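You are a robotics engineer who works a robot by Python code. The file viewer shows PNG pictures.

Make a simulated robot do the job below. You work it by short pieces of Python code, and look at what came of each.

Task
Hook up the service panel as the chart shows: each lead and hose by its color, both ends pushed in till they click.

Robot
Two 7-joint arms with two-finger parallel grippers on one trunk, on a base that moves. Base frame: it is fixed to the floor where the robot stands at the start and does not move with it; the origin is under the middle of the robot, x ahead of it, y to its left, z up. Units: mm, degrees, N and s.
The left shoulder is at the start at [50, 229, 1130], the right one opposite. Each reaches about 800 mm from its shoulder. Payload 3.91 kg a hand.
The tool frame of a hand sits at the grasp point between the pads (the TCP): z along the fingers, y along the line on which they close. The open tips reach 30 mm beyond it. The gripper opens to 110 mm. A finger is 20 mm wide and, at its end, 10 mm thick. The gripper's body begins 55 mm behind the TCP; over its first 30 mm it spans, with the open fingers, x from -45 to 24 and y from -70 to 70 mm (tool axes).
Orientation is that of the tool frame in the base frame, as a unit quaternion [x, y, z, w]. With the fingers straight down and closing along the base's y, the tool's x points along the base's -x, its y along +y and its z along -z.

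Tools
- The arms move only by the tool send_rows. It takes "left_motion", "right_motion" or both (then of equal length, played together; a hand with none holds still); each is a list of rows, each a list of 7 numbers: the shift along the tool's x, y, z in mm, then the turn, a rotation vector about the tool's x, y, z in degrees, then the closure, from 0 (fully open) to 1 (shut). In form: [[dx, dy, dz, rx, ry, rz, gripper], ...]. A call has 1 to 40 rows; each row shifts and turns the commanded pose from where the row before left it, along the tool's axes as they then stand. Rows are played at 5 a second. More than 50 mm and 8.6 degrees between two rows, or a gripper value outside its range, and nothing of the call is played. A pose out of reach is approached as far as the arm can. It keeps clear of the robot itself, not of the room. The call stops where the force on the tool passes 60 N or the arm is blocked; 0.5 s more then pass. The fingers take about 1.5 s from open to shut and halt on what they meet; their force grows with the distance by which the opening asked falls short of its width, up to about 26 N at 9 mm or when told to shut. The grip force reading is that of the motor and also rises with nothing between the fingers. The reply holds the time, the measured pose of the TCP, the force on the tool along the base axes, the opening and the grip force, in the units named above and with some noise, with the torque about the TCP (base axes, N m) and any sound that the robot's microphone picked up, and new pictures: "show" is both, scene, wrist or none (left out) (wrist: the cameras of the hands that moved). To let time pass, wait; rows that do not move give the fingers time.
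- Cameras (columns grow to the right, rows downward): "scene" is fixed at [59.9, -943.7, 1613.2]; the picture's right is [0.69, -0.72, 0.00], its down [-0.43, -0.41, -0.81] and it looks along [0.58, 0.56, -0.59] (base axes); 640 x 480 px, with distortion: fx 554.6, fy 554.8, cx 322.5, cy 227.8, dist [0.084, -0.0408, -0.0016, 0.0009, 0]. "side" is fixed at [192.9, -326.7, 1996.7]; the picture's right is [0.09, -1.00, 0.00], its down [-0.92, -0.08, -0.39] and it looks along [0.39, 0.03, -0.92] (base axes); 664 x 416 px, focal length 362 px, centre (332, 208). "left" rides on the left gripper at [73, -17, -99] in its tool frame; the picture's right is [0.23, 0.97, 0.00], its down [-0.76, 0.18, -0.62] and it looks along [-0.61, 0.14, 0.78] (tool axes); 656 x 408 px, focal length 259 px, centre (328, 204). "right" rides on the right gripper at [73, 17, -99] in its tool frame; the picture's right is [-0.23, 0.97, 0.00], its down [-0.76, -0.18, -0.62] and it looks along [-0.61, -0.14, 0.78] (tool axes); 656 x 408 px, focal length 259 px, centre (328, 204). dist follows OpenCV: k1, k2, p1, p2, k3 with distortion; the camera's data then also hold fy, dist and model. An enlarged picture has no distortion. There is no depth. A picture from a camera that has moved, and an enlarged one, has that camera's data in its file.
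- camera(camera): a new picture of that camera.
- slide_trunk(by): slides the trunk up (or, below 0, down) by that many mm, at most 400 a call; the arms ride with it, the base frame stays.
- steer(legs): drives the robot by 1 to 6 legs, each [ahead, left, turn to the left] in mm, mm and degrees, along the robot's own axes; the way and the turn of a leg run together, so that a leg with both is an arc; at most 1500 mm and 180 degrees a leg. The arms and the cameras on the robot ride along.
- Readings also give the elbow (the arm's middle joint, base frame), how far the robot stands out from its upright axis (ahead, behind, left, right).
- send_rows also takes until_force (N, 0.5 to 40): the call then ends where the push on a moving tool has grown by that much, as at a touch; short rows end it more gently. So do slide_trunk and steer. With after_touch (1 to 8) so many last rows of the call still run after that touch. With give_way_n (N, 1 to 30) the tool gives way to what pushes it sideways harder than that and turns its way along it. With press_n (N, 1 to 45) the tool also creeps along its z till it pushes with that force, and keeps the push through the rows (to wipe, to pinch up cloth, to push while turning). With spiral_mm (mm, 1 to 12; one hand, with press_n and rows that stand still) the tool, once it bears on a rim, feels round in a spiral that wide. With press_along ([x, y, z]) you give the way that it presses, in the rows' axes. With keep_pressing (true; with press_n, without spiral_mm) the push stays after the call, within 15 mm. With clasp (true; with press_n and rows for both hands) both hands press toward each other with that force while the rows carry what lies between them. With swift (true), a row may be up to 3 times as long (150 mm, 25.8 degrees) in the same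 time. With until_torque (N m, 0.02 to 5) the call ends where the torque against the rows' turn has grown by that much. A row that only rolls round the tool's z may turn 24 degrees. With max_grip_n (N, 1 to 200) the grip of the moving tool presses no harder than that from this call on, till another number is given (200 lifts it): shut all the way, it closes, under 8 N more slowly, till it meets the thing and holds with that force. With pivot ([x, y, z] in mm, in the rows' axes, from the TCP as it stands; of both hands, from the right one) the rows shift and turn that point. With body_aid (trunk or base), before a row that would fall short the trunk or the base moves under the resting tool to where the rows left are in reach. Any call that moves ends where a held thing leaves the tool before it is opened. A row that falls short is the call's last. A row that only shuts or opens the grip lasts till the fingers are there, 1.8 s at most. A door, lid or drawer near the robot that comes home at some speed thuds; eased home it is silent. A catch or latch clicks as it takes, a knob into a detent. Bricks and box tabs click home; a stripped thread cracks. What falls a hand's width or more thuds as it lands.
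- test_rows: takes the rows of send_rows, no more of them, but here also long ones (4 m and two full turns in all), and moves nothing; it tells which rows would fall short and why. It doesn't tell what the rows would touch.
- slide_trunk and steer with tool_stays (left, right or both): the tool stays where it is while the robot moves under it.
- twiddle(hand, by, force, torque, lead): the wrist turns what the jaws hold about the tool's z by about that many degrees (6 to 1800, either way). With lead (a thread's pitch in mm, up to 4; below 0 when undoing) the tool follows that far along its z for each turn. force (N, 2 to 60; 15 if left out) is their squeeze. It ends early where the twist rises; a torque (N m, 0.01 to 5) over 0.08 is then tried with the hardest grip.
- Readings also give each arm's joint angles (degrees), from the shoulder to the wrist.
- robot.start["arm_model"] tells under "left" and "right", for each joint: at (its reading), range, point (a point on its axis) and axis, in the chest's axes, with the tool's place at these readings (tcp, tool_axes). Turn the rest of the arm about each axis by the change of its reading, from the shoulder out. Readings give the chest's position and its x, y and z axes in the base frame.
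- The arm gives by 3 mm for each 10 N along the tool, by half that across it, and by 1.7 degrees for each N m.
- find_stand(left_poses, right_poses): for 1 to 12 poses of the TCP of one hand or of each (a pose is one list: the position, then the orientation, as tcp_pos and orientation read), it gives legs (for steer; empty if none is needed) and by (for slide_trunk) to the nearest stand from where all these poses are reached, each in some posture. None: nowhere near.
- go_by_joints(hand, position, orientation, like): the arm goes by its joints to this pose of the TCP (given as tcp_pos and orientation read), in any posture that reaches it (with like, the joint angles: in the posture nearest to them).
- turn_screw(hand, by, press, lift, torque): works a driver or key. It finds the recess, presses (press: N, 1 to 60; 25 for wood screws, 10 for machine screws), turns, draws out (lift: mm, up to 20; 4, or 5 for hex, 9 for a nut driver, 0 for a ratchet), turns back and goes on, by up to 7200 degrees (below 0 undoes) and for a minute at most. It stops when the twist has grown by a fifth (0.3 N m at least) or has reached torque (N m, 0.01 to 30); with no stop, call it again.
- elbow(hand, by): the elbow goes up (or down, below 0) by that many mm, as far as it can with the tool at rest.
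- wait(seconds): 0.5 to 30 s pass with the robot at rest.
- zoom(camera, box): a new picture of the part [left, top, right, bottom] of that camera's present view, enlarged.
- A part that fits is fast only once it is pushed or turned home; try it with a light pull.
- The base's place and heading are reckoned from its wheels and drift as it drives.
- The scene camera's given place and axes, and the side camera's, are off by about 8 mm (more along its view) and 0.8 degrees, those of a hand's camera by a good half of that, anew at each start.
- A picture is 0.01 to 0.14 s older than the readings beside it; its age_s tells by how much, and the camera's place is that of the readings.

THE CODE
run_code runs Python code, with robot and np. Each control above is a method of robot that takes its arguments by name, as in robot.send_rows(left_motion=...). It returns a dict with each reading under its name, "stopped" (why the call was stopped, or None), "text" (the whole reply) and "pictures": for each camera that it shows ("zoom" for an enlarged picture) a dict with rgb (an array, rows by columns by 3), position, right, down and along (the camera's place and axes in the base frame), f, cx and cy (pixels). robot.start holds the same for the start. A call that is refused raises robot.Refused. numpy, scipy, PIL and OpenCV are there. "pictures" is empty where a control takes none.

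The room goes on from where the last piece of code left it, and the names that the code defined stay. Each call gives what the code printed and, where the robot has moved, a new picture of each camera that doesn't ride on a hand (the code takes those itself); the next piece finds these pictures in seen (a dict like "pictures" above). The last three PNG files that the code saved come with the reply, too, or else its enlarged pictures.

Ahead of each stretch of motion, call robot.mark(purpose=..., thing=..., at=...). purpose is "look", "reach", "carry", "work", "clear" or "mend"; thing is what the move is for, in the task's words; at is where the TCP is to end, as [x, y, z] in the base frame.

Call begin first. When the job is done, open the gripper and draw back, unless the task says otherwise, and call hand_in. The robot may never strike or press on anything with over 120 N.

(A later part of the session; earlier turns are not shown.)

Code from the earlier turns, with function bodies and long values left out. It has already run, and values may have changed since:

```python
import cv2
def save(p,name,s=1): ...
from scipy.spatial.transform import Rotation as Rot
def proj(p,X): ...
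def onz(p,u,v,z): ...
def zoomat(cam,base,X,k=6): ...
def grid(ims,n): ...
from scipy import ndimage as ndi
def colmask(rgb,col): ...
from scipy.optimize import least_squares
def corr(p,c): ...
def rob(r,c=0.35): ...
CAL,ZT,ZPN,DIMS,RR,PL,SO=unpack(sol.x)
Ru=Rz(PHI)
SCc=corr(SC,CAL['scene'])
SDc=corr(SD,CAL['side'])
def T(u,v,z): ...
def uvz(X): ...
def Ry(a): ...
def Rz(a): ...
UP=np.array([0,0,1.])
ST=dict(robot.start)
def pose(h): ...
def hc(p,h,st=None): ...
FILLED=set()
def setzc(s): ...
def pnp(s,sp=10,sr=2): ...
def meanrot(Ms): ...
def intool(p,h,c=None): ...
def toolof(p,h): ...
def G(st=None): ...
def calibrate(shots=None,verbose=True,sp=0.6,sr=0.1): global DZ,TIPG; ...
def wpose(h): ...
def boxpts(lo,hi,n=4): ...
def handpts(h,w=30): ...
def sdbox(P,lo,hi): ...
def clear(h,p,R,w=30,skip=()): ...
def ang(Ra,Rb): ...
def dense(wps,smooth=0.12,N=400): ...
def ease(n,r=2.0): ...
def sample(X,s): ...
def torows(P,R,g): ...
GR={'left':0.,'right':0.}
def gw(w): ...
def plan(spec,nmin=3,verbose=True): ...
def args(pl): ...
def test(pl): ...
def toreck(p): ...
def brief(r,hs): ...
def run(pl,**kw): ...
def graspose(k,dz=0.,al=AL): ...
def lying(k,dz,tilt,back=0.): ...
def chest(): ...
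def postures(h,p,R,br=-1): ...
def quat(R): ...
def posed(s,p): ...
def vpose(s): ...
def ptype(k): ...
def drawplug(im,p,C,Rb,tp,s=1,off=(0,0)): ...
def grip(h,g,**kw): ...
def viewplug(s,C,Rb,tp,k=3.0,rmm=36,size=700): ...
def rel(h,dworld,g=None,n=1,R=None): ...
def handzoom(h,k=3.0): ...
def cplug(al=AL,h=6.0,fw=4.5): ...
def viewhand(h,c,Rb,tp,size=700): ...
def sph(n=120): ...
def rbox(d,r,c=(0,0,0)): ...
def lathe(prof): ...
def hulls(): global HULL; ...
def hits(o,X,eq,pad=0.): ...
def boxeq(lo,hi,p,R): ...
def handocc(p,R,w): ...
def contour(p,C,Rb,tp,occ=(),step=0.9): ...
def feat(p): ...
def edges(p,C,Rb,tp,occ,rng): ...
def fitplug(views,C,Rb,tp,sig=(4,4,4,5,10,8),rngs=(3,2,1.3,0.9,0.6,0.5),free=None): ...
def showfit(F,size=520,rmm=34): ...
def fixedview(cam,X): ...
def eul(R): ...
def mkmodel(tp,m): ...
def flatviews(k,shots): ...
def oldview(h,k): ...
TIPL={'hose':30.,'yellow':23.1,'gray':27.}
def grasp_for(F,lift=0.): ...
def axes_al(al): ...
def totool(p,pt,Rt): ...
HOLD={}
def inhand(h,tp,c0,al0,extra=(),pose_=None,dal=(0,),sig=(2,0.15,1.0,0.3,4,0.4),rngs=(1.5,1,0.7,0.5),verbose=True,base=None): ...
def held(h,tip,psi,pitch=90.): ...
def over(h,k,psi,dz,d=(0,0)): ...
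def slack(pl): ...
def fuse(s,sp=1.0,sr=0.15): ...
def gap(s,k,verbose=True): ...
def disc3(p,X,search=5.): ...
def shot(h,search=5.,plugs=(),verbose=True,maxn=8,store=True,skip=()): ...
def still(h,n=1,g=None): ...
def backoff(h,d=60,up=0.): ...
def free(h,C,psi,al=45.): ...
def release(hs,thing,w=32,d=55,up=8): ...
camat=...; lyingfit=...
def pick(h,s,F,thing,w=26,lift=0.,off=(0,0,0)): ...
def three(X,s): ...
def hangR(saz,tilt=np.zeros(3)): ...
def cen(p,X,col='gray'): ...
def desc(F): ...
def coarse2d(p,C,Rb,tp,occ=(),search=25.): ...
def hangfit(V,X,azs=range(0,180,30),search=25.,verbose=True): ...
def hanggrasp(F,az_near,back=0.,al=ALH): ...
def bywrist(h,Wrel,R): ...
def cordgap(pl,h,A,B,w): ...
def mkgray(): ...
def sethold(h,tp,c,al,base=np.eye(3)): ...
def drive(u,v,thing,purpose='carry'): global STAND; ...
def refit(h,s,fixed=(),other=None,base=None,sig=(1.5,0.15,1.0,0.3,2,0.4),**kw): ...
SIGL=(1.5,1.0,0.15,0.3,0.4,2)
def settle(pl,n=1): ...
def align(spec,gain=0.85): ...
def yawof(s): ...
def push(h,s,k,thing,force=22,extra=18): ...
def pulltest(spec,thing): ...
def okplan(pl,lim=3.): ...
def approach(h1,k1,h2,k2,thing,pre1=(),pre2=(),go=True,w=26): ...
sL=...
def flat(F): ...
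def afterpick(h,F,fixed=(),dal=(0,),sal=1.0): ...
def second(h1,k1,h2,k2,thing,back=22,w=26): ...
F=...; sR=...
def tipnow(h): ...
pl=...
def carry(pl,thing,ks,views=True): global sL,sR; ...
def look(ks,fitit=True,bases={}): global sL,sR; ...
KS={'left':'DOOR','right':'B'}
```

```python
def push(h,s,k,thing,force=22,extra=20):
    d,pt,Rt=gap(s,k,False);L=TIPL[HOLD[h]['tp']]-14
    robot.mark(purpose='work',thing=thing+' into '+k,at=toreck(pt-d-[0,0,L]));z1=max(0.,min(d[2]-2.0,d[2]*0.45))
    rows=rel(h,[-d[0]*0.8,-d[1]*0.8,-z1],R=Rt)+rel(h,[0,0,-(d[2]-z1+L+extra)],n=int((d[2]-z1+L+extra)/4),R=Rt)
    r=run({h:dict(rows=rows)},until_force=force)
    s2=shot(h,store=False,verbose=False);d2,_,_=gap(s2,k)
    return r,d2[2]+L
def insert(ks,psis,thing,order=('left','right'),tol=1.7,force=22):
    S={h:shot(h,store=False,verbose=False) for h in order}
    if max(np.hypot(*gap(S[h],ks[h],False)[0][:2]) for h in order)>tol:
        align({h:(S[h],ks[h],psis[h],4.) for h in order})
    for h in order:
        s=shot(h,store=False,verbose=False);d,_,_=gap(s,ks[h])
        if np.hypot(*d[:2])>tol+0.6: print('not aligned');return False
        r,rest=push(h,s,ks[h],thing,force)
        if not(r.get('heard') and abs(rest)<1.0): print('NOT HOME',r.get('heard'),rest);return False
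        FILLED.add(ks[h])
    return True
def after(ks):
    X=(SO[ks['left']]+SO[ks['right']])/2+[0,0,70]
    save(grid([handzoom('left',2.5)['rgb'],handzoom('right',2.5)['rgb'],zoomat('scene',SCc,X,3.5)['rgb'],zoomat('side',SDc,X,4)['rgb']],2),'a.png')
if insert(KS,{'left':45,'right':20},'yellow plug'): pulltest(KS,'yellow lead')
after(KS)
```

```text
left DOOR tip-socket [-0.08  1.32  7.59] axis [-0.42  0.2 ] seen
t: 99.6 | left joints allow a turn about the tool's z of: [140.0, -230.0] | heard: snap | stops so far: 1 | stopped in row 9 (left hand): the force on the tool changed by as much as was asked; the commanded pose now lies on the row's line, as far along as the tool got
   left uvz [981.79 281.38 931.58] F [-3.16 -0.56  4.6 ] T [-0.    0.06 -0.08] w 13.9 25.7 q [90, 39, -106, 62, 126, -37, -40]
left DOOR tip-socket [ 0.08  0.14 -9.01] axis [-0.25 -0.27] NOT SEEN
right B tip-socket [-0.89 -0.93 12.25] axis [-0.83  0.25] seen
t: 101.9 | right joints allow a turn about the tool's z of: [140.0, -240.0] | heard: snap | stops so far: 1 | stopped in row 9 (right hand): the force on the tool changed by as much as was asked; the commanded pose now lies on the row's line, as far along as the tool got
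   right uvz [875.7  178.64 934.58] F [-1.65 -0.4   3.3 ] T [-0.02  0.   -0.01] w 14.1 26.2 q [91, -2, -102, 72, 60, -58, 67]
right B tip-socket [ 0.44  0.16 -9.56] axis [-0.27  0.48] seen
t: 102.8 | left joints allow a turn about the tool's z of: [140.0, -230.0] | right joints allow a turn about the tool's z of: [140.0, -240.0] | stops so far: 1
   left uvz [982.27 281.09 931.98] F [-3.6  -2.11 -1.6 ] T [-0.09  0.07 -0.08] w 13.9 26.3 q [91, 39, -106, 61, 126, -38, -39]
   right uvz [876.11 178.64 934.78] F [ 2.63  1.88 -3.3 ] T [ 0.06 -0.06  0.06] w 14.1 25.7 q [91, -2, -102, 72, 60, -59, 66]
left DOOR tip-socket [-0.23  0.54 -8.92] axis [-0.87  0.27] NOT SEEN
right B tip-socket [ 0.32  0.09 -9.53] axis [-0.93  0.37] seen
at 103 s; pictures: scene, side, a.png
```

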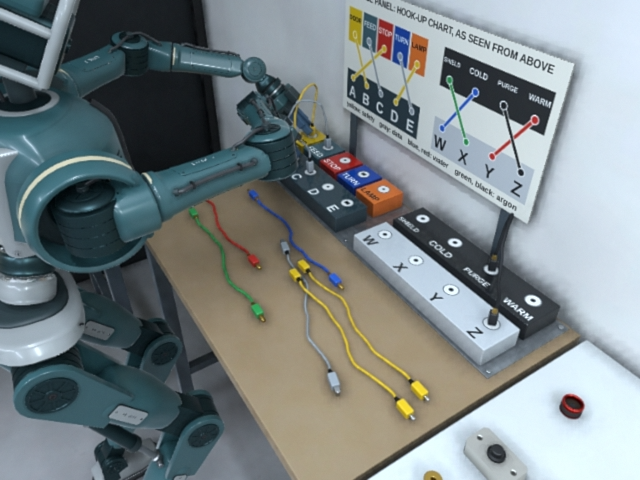

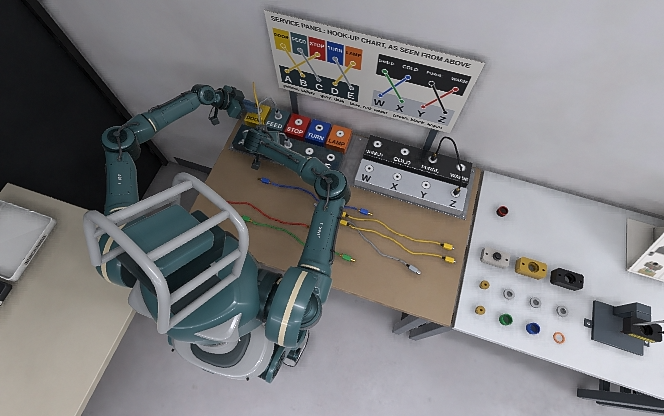

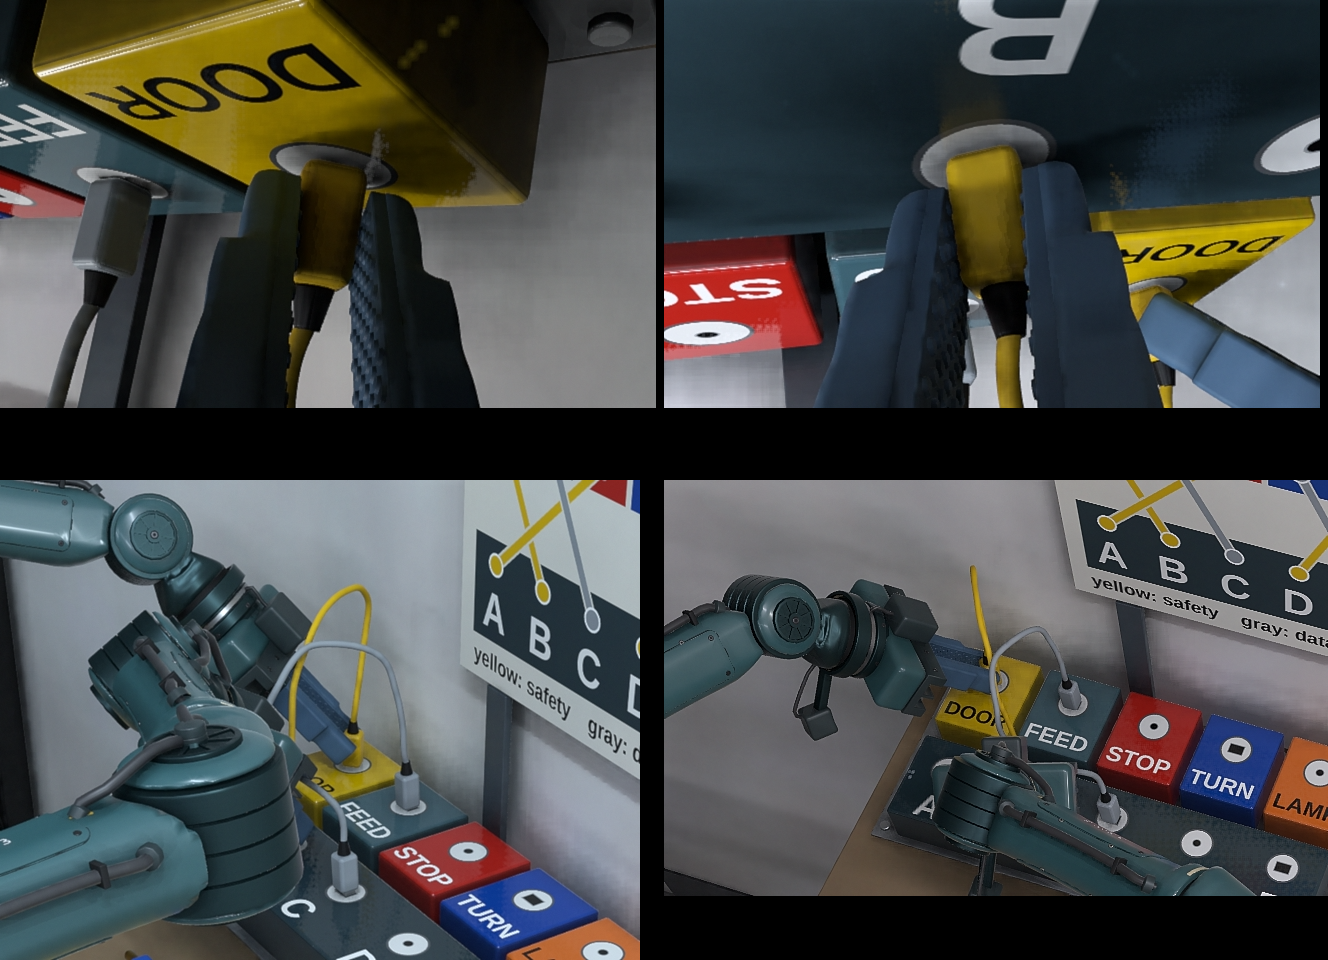

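```python
def release(hs,thing,w=32,d=60,up=8):
    ups=up if isinstance(up,dict) else {h:up for h in hs}
    pl=plan({h:dict(wps=[backoff(h,d,ups[h])],g=gw(w),n=4) for h in hs},verbose=False)
    for h in hs: pl[h]['rows']=still(h,1,gw(w))+pl[h]['rows']
    robot.mark(purpose='clear',thing=thing,at=toreck(pl[hs[0]]['P'][-1]));return run(pl)
release(['left','right'],'yellow lead',d=70,up={'left':8,'right':-14})
X=T(930,200,980);save(grid([zoomat('scene',SCc,X,4)['rgb'],zoomat('side',SDc,X,5)['rgb']],2),'a.png')
approach('left','red1','right','red2','red hose, left plug',go=False)
```

```text
t: 105.3 | left joints allow a turn about the tool's z of: [140.0, -230.0] | right joints allow a turn about the tool's z of: [150.0, -250.0] | stops so far: 1
   left uvz [946.06 318.17 991.18] F [-0.73  0.03  0.5 ] T [0.01 0.04 0.  ] w 32.1 0.0 q [98, 49, -106, 74, 121, -41, -33]
   right uvz [834.18 163.17 979.38] F [-0.36  0.63 -0.2 ] T [ 0.   -0.02  0.03] w 31.7 0.0 q [96, 4, -99, 86, 61, -66, 72]
   off left [-0.01  0.72  1.81] 0.98
   off right [-1.95  0.61  2.69] 0.14
left 16 rows; least clearance {'body': ('table', 68.9), 'wrist': ('table', 109.9), 'cam': ('panel', 124.3), 'fing': ('table', 33.5)}
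right 16 rows; least clearance {'body': ('C', 104.2), 'wrist': ('C', 160.7), 'cam': ('table', 138.3), 'fing': ('B', 37.1)}
hand gap 108
every row is in reach
at 105 s; pictures: scene, side, a.png
```

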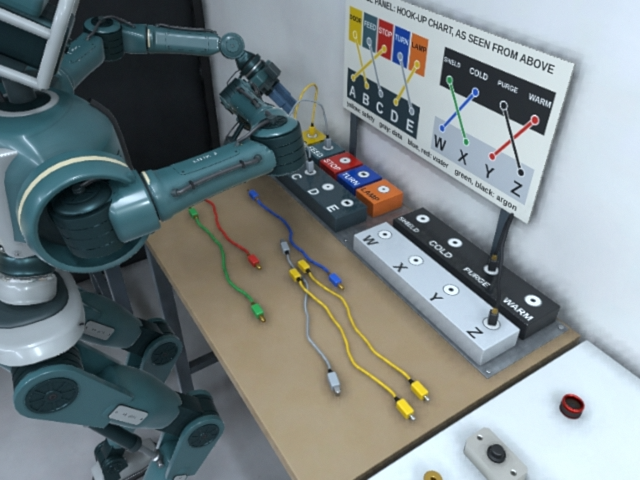

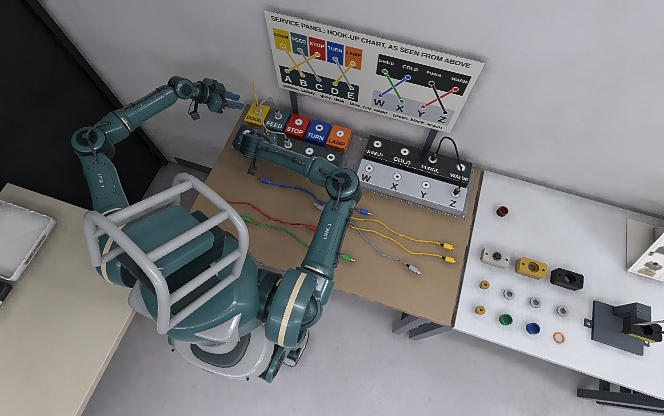

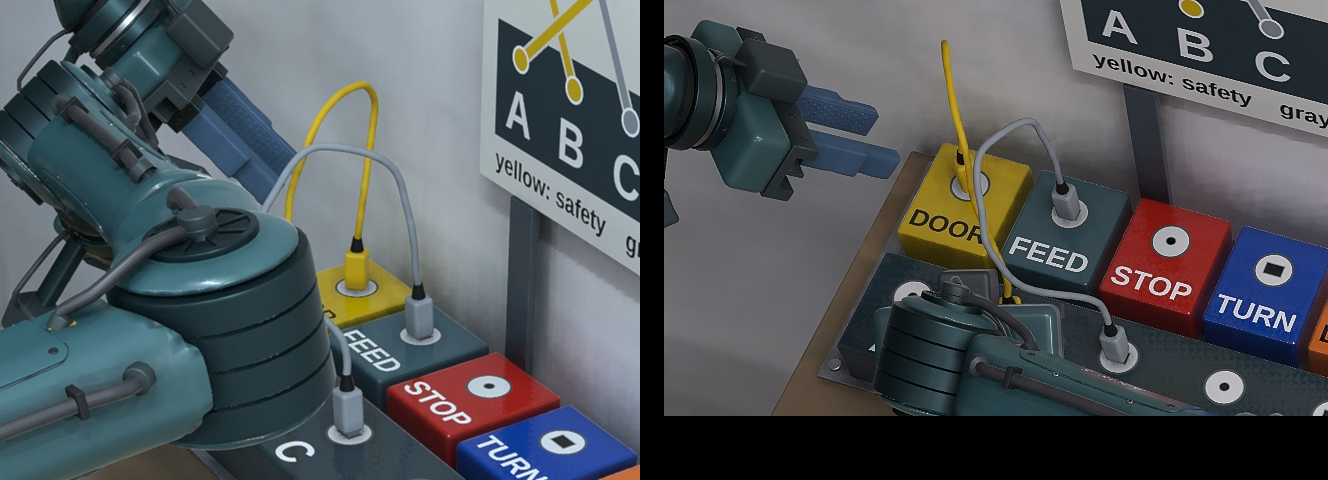

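```python
def firstend(h1,k1,h2,k2,name,w1=25,w2=25,back=14,off=(0,0,0),fixed=()):
    """h1 already hovers over k1"""
    global F,S2
    s=shot(h1,verbose=False);F=lyingfit(s,k1);ims=showfit(F,480)
    e=np.r_[PL[k1][:2],0]-np.r_[F['C'][:2],0]
    if F['score'][0]<0.85 or np.linalg.norm(e)>5: save(grid(ims+[s['base']['rgb']],2),'a.png');print('check fit');return False
    F=flat(F);pick(h1,s,F,name+', '+h1+' plug',w1,lift=0.8,off=off)
    if GR[h1]!=1: save(grid(ims+[handzoom(h1)['rgb']],2),'a.png');return False
    ims+=showfit(afterpick(h1,F),480);ok=second(h1,k1,h2,k2,name+', '+h2+' plug',back=back,w=w2)
    if ok:
        S2=shot(h2,verbose=False);F=lyingfit(S2,k2,fixed=fixed,pits=(0,7,14));ims+=showfit(F,480);save(S2['base'],'b.png')
    save(grid(ims,3),'a.png');return ok
if approach('left','red1','right','red2','red hose, left plug',w=28):
    firstend('left','red1','right','red2','red hose',28,28)
```

```text
left 16 rows; least clearance {'body': ('table', 68.9), 'wrist': ('table', 109.9), 'cam': ('panel', 124.3), 'fing': ('table', 33.5)}
right 16 rows; least clearance {'body': ('C', 104.2), 'wrist': ('C', 160.7), 'cam': ('table', 138.3), 'fing': ('B', 37.4)}
hand gap 108
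every row is in reach
t: 109.0 | left joints allow a turn about the tool's z of: [170.0, -170.0] | right joints allow a turn about the tool's z of: [180.0, -160.0] | stops so far: 1
   left uvz [633.87 262.46 918.08] F [-0.12 -0.34  0.7 ] T [-0.01  0.01  0.02] w 27.8 0.1 q [116, 14, -133, 121, 100, -92, 4]
   right uvz [ 638.21  -95.29 1000.68] F [ 0.22 -0.05 -0.5 ] T [-0.01  0.01 -0.01] w 27.8 0.1 q [109, 43, -99, 128, 102, -92, -7]
   off left [-1.1  -0.08  2.5 ] 0.42
   off right [ 1.54 -1.55  0.51] 0.41
red1 [632.69 282.81 859.94] [90.62 -0.66 -3.15] [0. 0.] [1.0]
{'body': ('table', 37.7), 'wrist': ('table', 78.7), 'cam': ('table', 128.9), 'fing': ('table', 2.3)}
t: 110.9 | left joints allow a turn about the tool's z of: [170.0, -170.0] | stops so far: 1
   left uvz [635.19 263.81 883.28] F [-0.19  0.36 -0.5 ] T [0.01 0.04 0.01] w 27.8 0.1 q [109, 14, -134, 118, 95, -91, 6]
   off left [ 2.14 -0.21  0.23] 0.39
t: 111.4 | left joints allow a turn about the tool's z of: [170.0, -170.0] | stops so far: 1
   left uvz [635.12 263.69 883.18] F [-0.36  0.22  0.6 ] T [0.01 0.   0.  ] w 14.0 25.9 q [109, 13, -134, 118, 95, -92, 6]
expected [-3.89 -1.14 29.04] 44.8
left c [-3.54  0.05 29.2 ] alpha 45.2 ay 0.001 tip [17.74  0.09 50.35] sd [0.28 0.63 0.67] shift [0.05 0.01] [1.0]
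left 10 rows; least clearance {'body': ('table', 42.4), 'wrist': ('table', 84.5), 'cam': ('table', 133.5), 'fing': ('table', 4.7)}
right 10 rows; least clearance {'body': ('table', 68.9), 'wrist': ('table', 109.9), 'cam': ('table', 160.1), 'fing': ('table', 33.5)}
hand gap 111
every row is in reach
t: 113.8 | left joints allow a turn about the tool's z of: [150.0, -190.0] | right joints allow a turn about the tool's z of: [170.0, -180.0] | stops so far: 1
   left uvz [634.4  272.99 931.78] F [ 0.31 -0.44 -0.6 ] T [0.05 0.01 0.  ] w 13.9 25.5 q [116, 61, -122, 133, 95, -70, -22]
   right uvz [635.98 -61.24 914.88] F [-0.41  0.    1.2 ] T [ 0.03 -0.02  0.01] w 27.8 0.1 q [106, 5, -122, 110, 103, -101, 7]
   off left [0.49 0.21 0.65] 0.39
   off right [ 0.36  0.06 -0.3 ] 0.46
red2 [636.27 -80.48 863.47] [-106.49   14.75   -2.78] [0. 0.] [0.48]
at 114 s; pictures: scene, side, b.png, a.png
```

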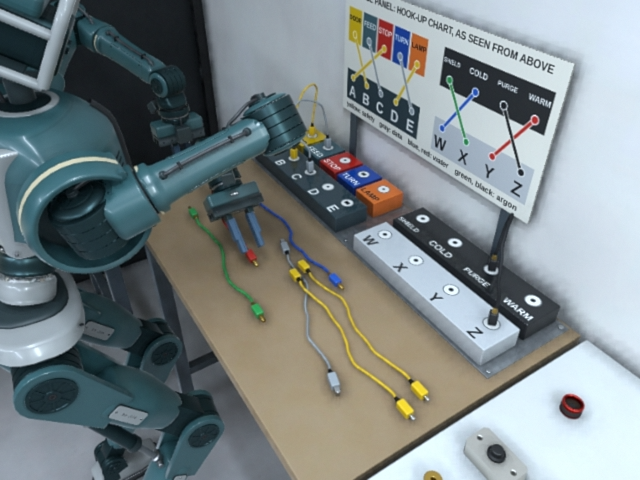

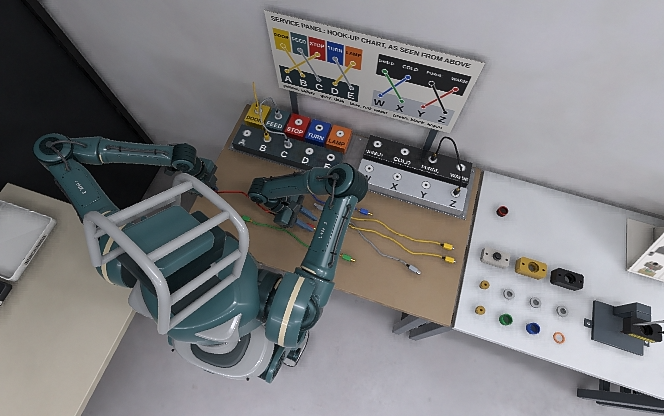

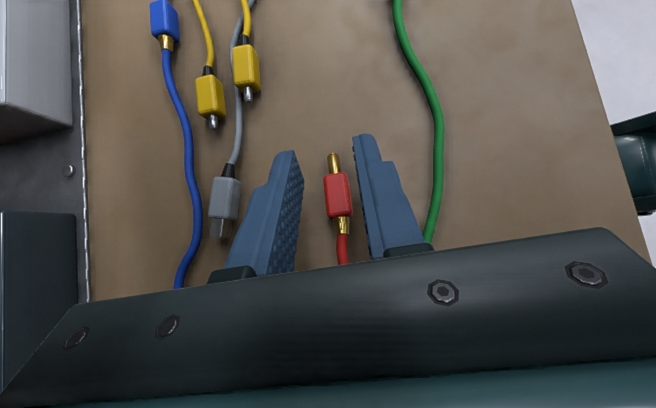

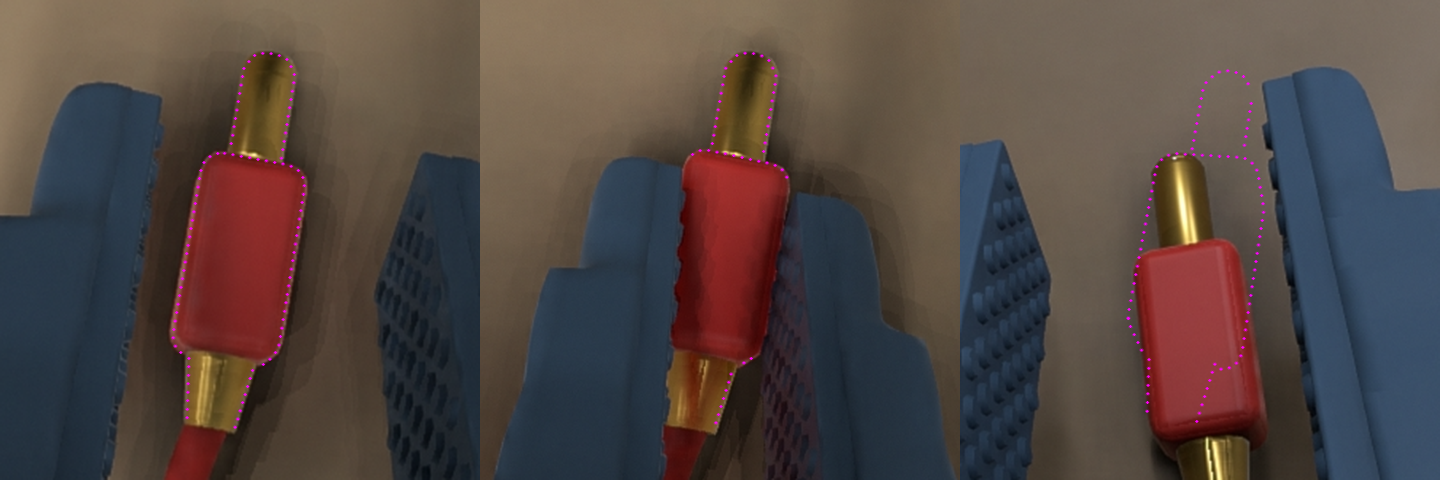

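```python
def lyingfit(s,k,fixed=(),pits=(0,),search=18.,yaws=(0,)):
    h=s['h'];pt,Rt=fuse(s);occ=handocc(pt,Rt,ST[h+'_width']);C=np.r_[PL[k][:2],ZT+7.4];tp=ptype(k)
    v=camat(s,zoomat(h,hc(s['base'],h),C,2.3),pt,Rt)
    m=[(coarse2d(v,C,Rz(PL[k][2]+y),tp,(),search),y) for y in yaws];(uv,_),y=max(m,key=lambda a:a[0][1]);C=onz(v,*uv,C[2]);Rb=Rz(PL[k][2]+y)
    V=[(camat(s,zoomat(h,hc(s['base'],h),C,2.8),pt,Rt),occ,1,0)]+[(fixedview(c,C),occ,0.5,0.8) for c in fixed]
    Fs=[fitplug(V,C+[0,0,0.24*a],Rb@Ry(a),tp,sig=(4,4,0.7,2,4,6),rngs=(2.5,1.8,1.3,0.9,0.6,0.5)) for a in pits];F=max(Fs,key=lambda F:sum(F['score']))
    print(k,uvz(F['C']),eul(F['R']),F['x'][6:],F['score']);return F
F=lyingfit(S2,'red2',['scene'],pits=(0,7,14),yaws=(-5,0,5));ims=showfit(F,480)
if F['score'][0]>0.9:
    pick('right',S2,F,'red hose, right plug',28,lift=0.8)
    if GR['right']==1: FR=afterpick('right',F,['scene'],dal=(-3,0,3),sal=4);ims+=showfit(FR,480)
save(grid(ims,2),'a.png')
print(tipnow('left'),tipnow('right'))
```

```text
red2 [638.34 -68.3  861.6 ] [-91.02  10.65   0.92] [-0.   -0.   -1.38 -1.1 ] [1.0, 1.0]
{'body': ('table', 37.7), 'wrist': ('table', 78.7), 'cam': ('table', 128.9), 'fing': ('table', 2.3)}
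t: 115.5 | right joints allow a turn about the tool's z of: [170.0, -180.0] | stops so far: 1
   right uvz [637.55 -46.97 883.28] F [-0.03 -0.73  0.4 ] T [0.03 0.02 0.  ] w 27.8 0.1 q [102, 2, -124, 106, 101, -99, 8]
   off right [-0.6   2.38  0.12] 0.56
t: 116.0 | right joints allow a turn about the tool's z of: [170.0, -180.0] | stops so far: 1
   right uvz [637.72 -46.82 883.28] F [ 0.63 -0.88  0.2 ] T [ 0.02  0.   -0.02] w 14.1 25.9 q [102, 2, -124, 106, 101, -99, 8]
expected [-1.97 -0.9  29.56] 34.4
right c [-1.21 -0.09 28.21] alpha 32.4 ay 0.004 tip [14.88  0.02 53.53] sd [0.32 0.5  0.58] shift [-0.1  -0.01 -0.44 -0.6 ] [1.0, 1.0]
[634.33 286.18 879.74] [636.84 -96.15 856.22]
at 116 s; pictures: scene, side, a.png
```

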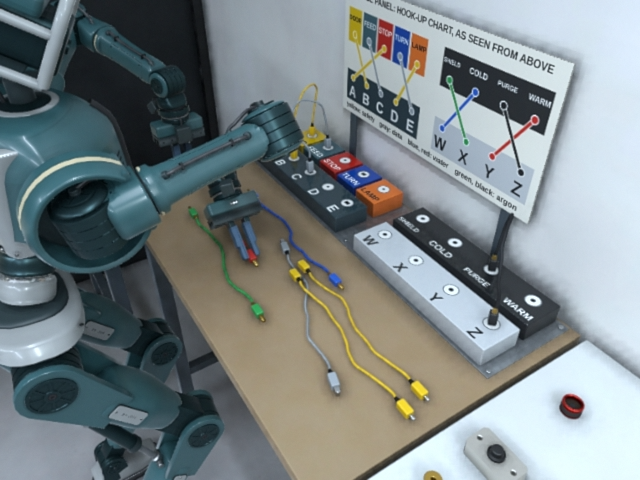

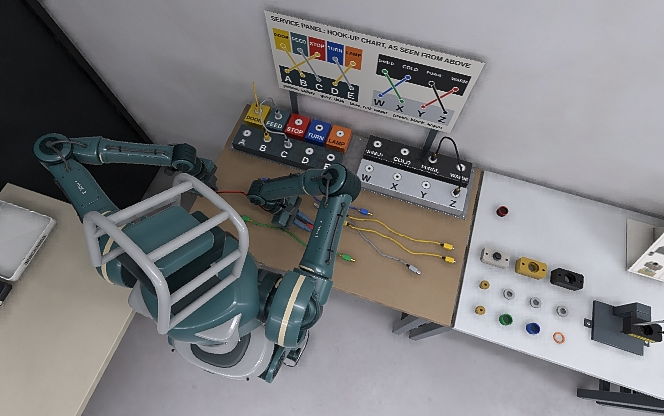

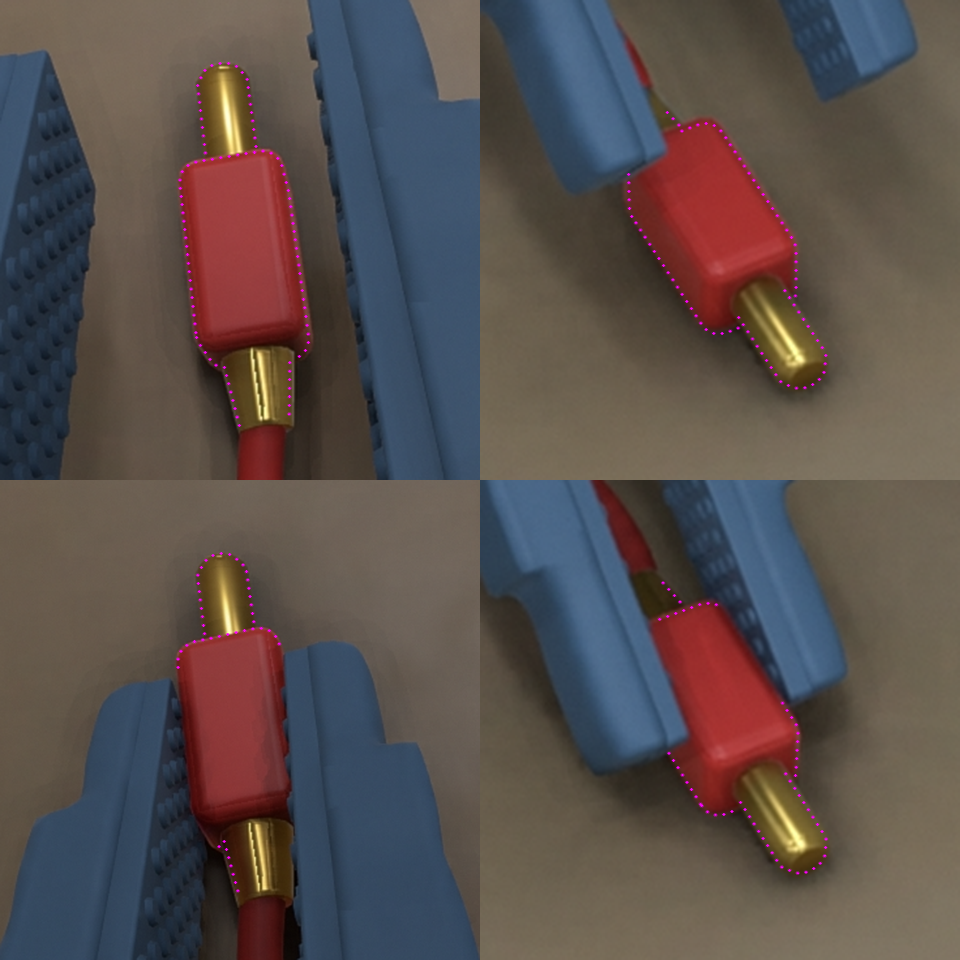

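```python
X=T(950,-450,985);a=fixedview('scene',X);a=corr(zoomat('scene',SCc,X,4),CAL['scene']);b=fixedview('side',X)
def lines(p,segs):
    im=p['rgb'].copy()
    for A,B,c in segs: cv2.line(im,tuple(np.round(proj(p,A)).astype(int).tolist()),tuple(np.round(proj(p,B)).astype(int).tolist()),c,1,cv2.LINE_AA)
    return im
segs=[(SO[k],SO[k]+[0,0,160],(255,0,0)) for k in('WARM','Y')]
save(grid([lines(a,segs),lines(b,segs)],2),'a.png')
def trace(k1,k2,col,n=14,L=322):
    """fit a cord of length L between two seated plugs to both fixed cameras"""
    X=(SO[k1]+SO[k2])/2+[0,0,85];P=[corr(zoomat('scene',SCc,X,3.5),CAL['scene']),corr(zoomat('side',SDc,X,4.5),CAL['side'])];D=[]
    for p in P:
        m=(p['rgb'].astype(int).sum(2)<130) if col=='black' else colmask(p['rgb'],col)
        D.append(ndi.distance_transform_edt(~m)*((X-p['position'])@p['along'])/p['f'])
    A,B=SO[k1]+[0,0,38],SO[k2]+[0,0,38];t=np.linspace(0,1,n+1)[1:-1,None];nrm=np.cross(B-A,UP);nrm/=np.linalg.norm(nrm);out=[]
    def f(x):
        Q=np.r_[[A-[0,0,L/n]],[A],x.reshape(-1,3),[B],[B-[0,0,L/n]]];r=[(np.linalg.norm(np.diff(Q[1:-1],axis=0),axis=1)-L/n)/1.0,np.diff(Q,2,axis=0).ravel()/5]
        for p,d in zip(P,D): uv=proj(p,Q[2:-2]);r.append(rob(ndi.map_coordinates(d,[uv[:,1],uv[:,0]],order=1,mode='nearest'),8)/1.5)
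        return np.concatenate(r)
    for lean in(-50,-25,0,25,50):
        h=(UP*np.cos(np.radians(lean))+nrm*np.sin(np.radians(lean)))*125;o=least_squares(f,(A+(B-A)*(1-np.cos(np.pi*t))/2+h*np.sin(np.pi*t)).ravel(),max_nfev=40,diff_step=1e-4);out.append((o.cost,np.r_[[A],o.x.reshape(-1,3),[B]]))
    c,Q=min(out,key=lambda a:a[0]);return Q,P,c
Q,P_,c=trace('PURGE','Z','black');print(c,np.round(Q@Ru).astype(int).tolist());CORD={'black':Q}
save(grid([lines(p,[(Q[i],Q[i+1],(0,255,0)) for i in range(len(Q)-1)]) for p in P_],2),'b.png')
```

```text
10.963430365633766 [[997, -395, 936], [1000, -395, 959], [1004, -395, 982], [1005, -397, 1005], [1000, -402, 1026], [989, -411, 1044], [972, -422, 1054], [953, -434, 1055], [935, -447, 1048], [920, -460, 1037], [907, -471, 1021], [898, -480, 1002], [894, -487, 981], [892, -493, 959], [892, -495, 936]]
at 116 s; pictures: a.png, b.png
```

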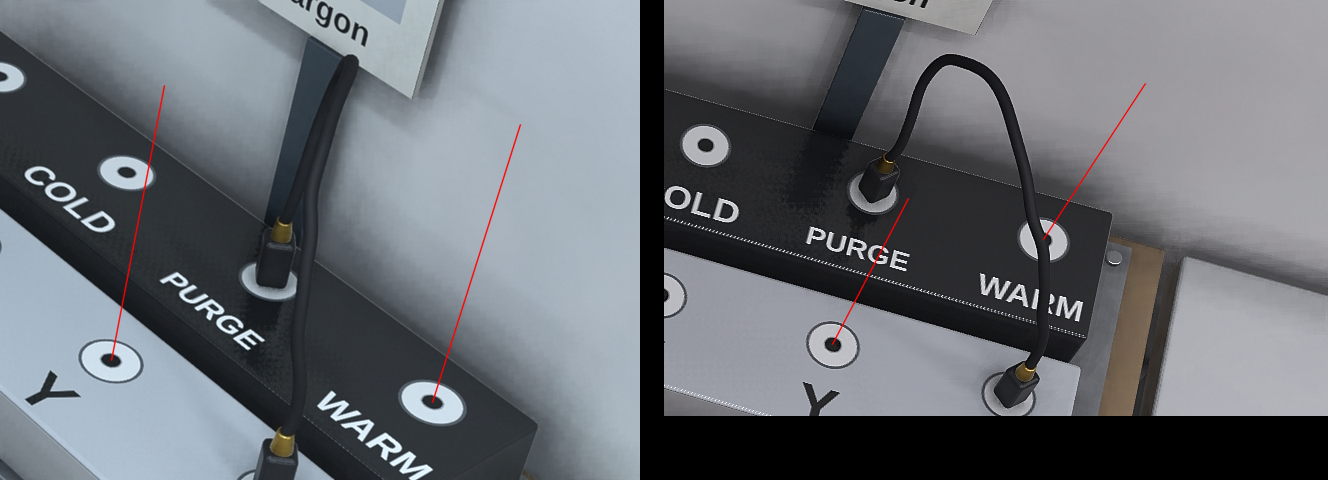

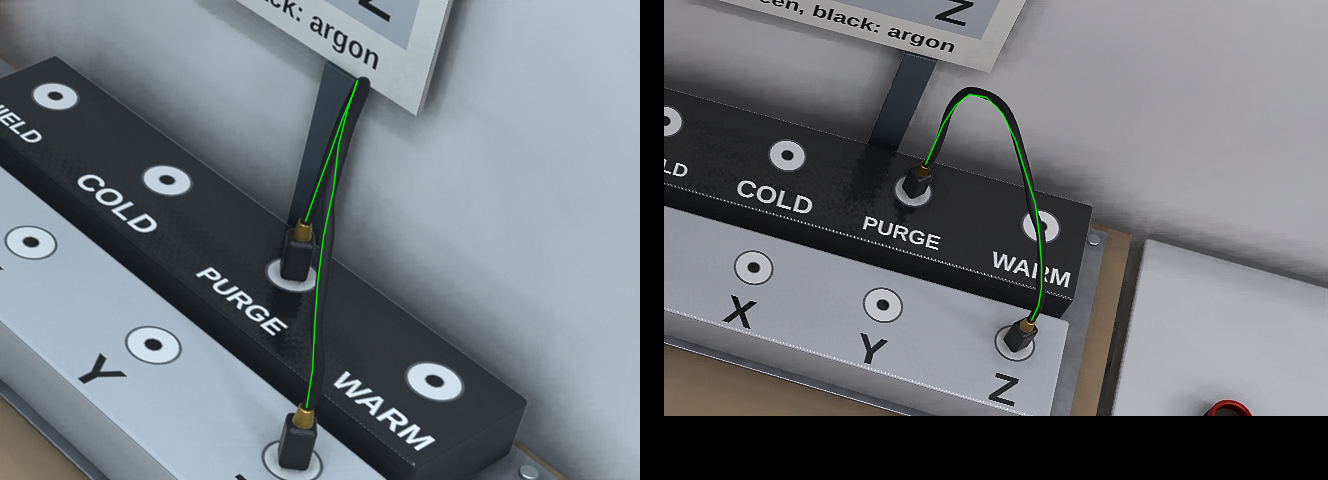

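```python
from scipy.spatial.distance import cdist
def cordclear(pl):
    for h in pl:
        Hp=np.concatenate(list(handpts(h,16).values())+[boxpts([-10,-20,-55],[10,20,50],7)]);o={}
        for nm,Q in CORD.items():
            Qd=np.concatenate([np.linspace(Q[i],Q[i+1],4) for i in range(len(Q)-1)]);d=[cdist(P+Hp@R.T,Qd).min() for P,R in zip(pl[h]['P'],pl[h]['R'])]
            if min(d)<60: o[nm]=(int(min(d)),int(np.argmin(d)))
        print(h,'cords',o)
pl=plan({'left':dict(wps=[held('left',T(690,235,935),75,80),held('left',T(775,115,985),45)]),
         'right':dict(wps=[held('right',T(645,-70,905),88,35),held('right',T(765,-95,985),55)])})
slack(pl)
if okplan(pl):
    robot.mark(purpose='carry',thing='red hose to WARM and Y',at=toreck(pl['left']['P'][-1]));run(pl)
    drive(295,-305,'red hose to WARM and Y')
    sL=shot('left',14);sR=shot('right',14);calibrate(verbose=2);print(uvz(chest()[0]),tipnow('left'),tipnow('right'))
    X=T(830,-400,1000);save(grid([zoomat('scene',SCc,X,2.5)['rgb'],zoomat('side',SDc,X,3)['rgb']],2),'b.png')
    pl=plan({'left':dict(wps=[held('left',T(835,-375,1005),45),held('left',T(890,-393,1000),45),over('left','Y',45,9)]),
         'right':dict(wps=[held('right',T(850,-565,1000),58),held('right',T(985,-535,1000),58),over('right','WARM',58,11)])})
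    slack(pl);cordclear(pl);okplan(pl)
```

```text
left 14 rows; least clearance {'body': ('table', 132.8), 'wrist': ('table', 185.5), 'cam': ('table', 153.4), 'fing': ('table', 50.0)}
right 14 rows; least clearance {'body': ('table', 45.2), 'wrist': ('table', 87.4), 'cam': ('table', 136.2), 'fing': ('table', 7.2)}
hand gap 94
cable needed [305, 303, 295, 286, 281, 280, 281, 282, 279, 272, 265, 257, 251, 246, 245] pin clearance [3, 7, 18, 32, 45, 56, 65, 73, 81, 90, 100, 110, 109, 107, 106]
every row is in reach
t: 119.3 | left joints allow a turn about the tool's z of: [240.0, -130.0] | right joints allow a turn about the tool's z of: [170.0, -170.0] | stops so far: 1
   left uvz [ 758.22  131.07 1032.28] F [0.58 0.14 0.7 ] T [0.03 0.02 0.  ] w 13.9 26.1 q [115, 47, -112, 125, 71, -41, 45]
   right uvz [ 754.76 -109.39 1039.18] F [0.69 0.99 0.2 ] T [-0.03 -0.01 -0.01] w 14.0 25.8 q [109, 61, -101, 117, 101, -59, 0]
   off left [-0.41 -0.43 -0.89] 0.35
   off right [-0.37 -1.58  0.88] 0.31
t: 127.0 | stops so far: 2 | stopped in leg 1: the robot was blocked (the scanner: something stands in the base's way); the commanded pose is now the measured one
left W:0.989/1.0 X:0.994/1.0 Y:0.995/1.0 SHIELD:0.997/1.0 COLD:0.999/1.0 Z:0.998/0.8 PURGE:1.003/0.7 WARM:1.006/0.6 
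right Z:1.025/0.7 Y:1.018/1.0 WARM:1.018/1.0 PURGE:1.018/0.7 E:1.010/1.0 D:1.010/1.0 TURN:1.007/0.8 C:1.003/0.7 
CAL [ 1.38 -3.06  0.51 -0.16  0.2  -0.16] [ 0.47  0.68 13.87 -0.17 -0.01  0.08] DZ 3.58 +- 0.2 tip [-0.38  0.61 -0.58] OFF [-3.05  7.89 -0.16] sd [0.19 0.19 0.21 0.04 0.04 0.03] [0.55 0.72 0.08]
   left 3 8 0 0.25 [-0.15 -0.23  0.14 -0.03  0.03 -0.06] 0.8
   right 3 8 0 0.31 [ 0.17 -0.08  0.14 -0.02 -0.04  0.01] 0.5
[ 295.76 -298.28 1137.88] [ 767.48 -243.76  983.84] [ 758.47 -454.77  985.95]
left 12 rows; least clearance {'body': ('panel', 78.8), 'wrist': ('panel', 110.4), 'cam': ('panel', 74.2), 'fing': ('panel', 28.8)}
right 12 rows; least clearance {'body': ('chart', 7.6), 'wrist': ('chart', 40.3), 'cam': ('chart', 92.7), 'fing': ('chart', 27.0)}
hand gap 113
cable needed [246, 246, 248, 250, 249, 239, 225, 210, 200, 194, 187, 181, 180] pin clearance [110, 109, 105, 99, 98, 102, 103, 100, 91, 68, 39, 16, 9]
left cords {'black': (59, 8)}
right cords {'black': (33, 12)}
every row is in reach
at 127 s; pictures: scene, side, b.png
```

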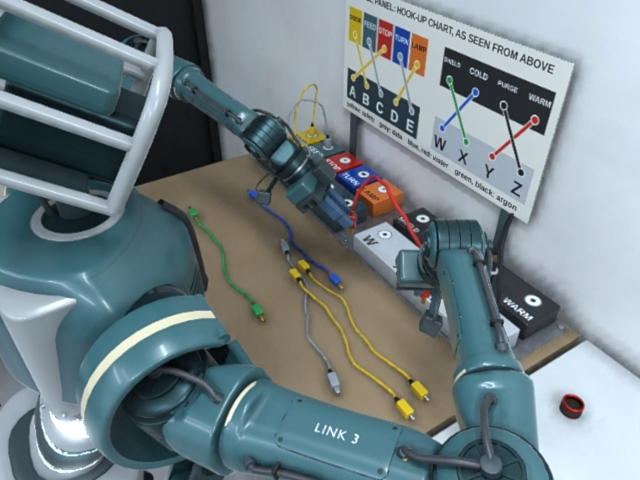

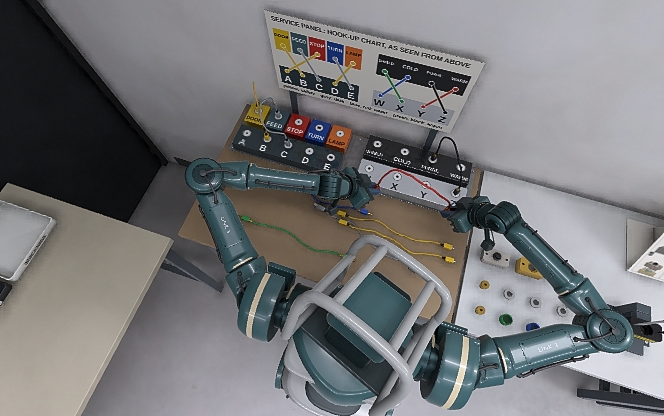

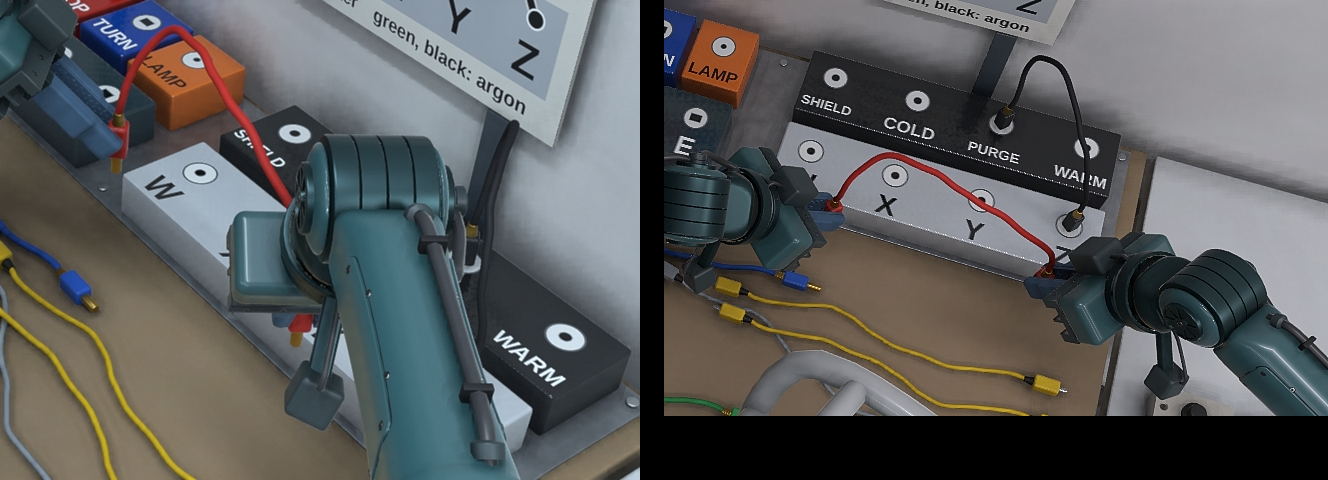

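```python
pl=plan({'left':dict(start=fuse(sL),wps=[held('left',T(835,-375,1005),45),held('left',T(890,-393,1000),45),over('left','Y',45,9)],n=14),
         'right':dict(start=fuse(sR),wps=[held('right',T(850,-568,1000),52),held('right',T(985,-540,1000),48),over('right','WARM',47,11)])})
slack(pl);cordclear(pl)
KS={'left':'Y','right':'WARM'}
if okplan(pl,12): carry(pl,'red hose to WARM and Y',KS)
```

```text
left 14 rows; least clearance {'body': ('panel', 78.8), 'wrist': ('panel', 110.4), 'cam': ('panel', 74.2), 'fing': ('panel', 28.8)}
right 14 rows; least clearance {'body': ('chart', 17.9), 'wrist': ('chart', 53.3), 'cam': ('Z', 83.5), 'fing': ('chart', 27.0)}
hand gap 110
cable needed [246, 247, 249, 251, 252, 249, 240, 228, 216, 207, 200, 194, 187, 181, 180] pin clearance [109, 108, 106, 101, 98, 100, 102, 103, 101, 95, 81, 59, 34, 15, 9]
left cords {'black': (58, 10)}
right cords {'black': (26, 14)}
every row is in reach
t: 130.2 | left joints allow a turn about the tool's z of: [220.0, -180.0] | right joints allow a turn about the tool's z of: [220.0, -140.0] | stops so far: 2
   left uvz [ 875.73 -378.12  953.48] F [-1.06  0.56 -0.3 ] T [0.01 0.   0.  ] w 13.9 25.7 q [98, 11, -111, 82, 72, -33, 41]
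   right uvz [ 984.8  -504.83  963.38] F [-0.48  0.71 -0.4 ] T [-0.01  0.01 -0.01] w 14.0 25.3 q [91, 29, -96, 48, 112, -58, -33]
   off left [-0.46 -0.09 -1.74] 0.16
   off right [-0.17  1.54  1.27] 0.16
left X:1.010/1.0 Y:1.007/1.0 COLD:1.007/1.0 Z:1.009/0.7 PURGE:1.007/0.7 
right WARM:1.005/1.0 PURGE:1.008/0.7 COLD:1.006/1.0 SHIELD:1.008/1.0 LAMP:1.004/1.0 TURN:1.002/1.0 
left c [-3.46  0.07 29.13] alpha 45.6 ay 0.001 tip [17.98  0.1  50.11] sd [0.22 0.44 0.65] shift [0.07 0.01] [1.0]
left Y tip-socket [-0.27  0.13  7.12] axis [-0.28  0.31] seen
right c [-1.12 -0.1  27.85] alpha 32.7 ay 0.005 tip [15.1   0.05 53.08] sd [0.35 0.43 0.57] shift [-0.1   0.01] [1.0]
right WARM tip-socket [ 0.57  1.27 12.49] axis [-0.48 -0.09] seen
at 130 s; pictures: scene, side, a.png, b.png
```

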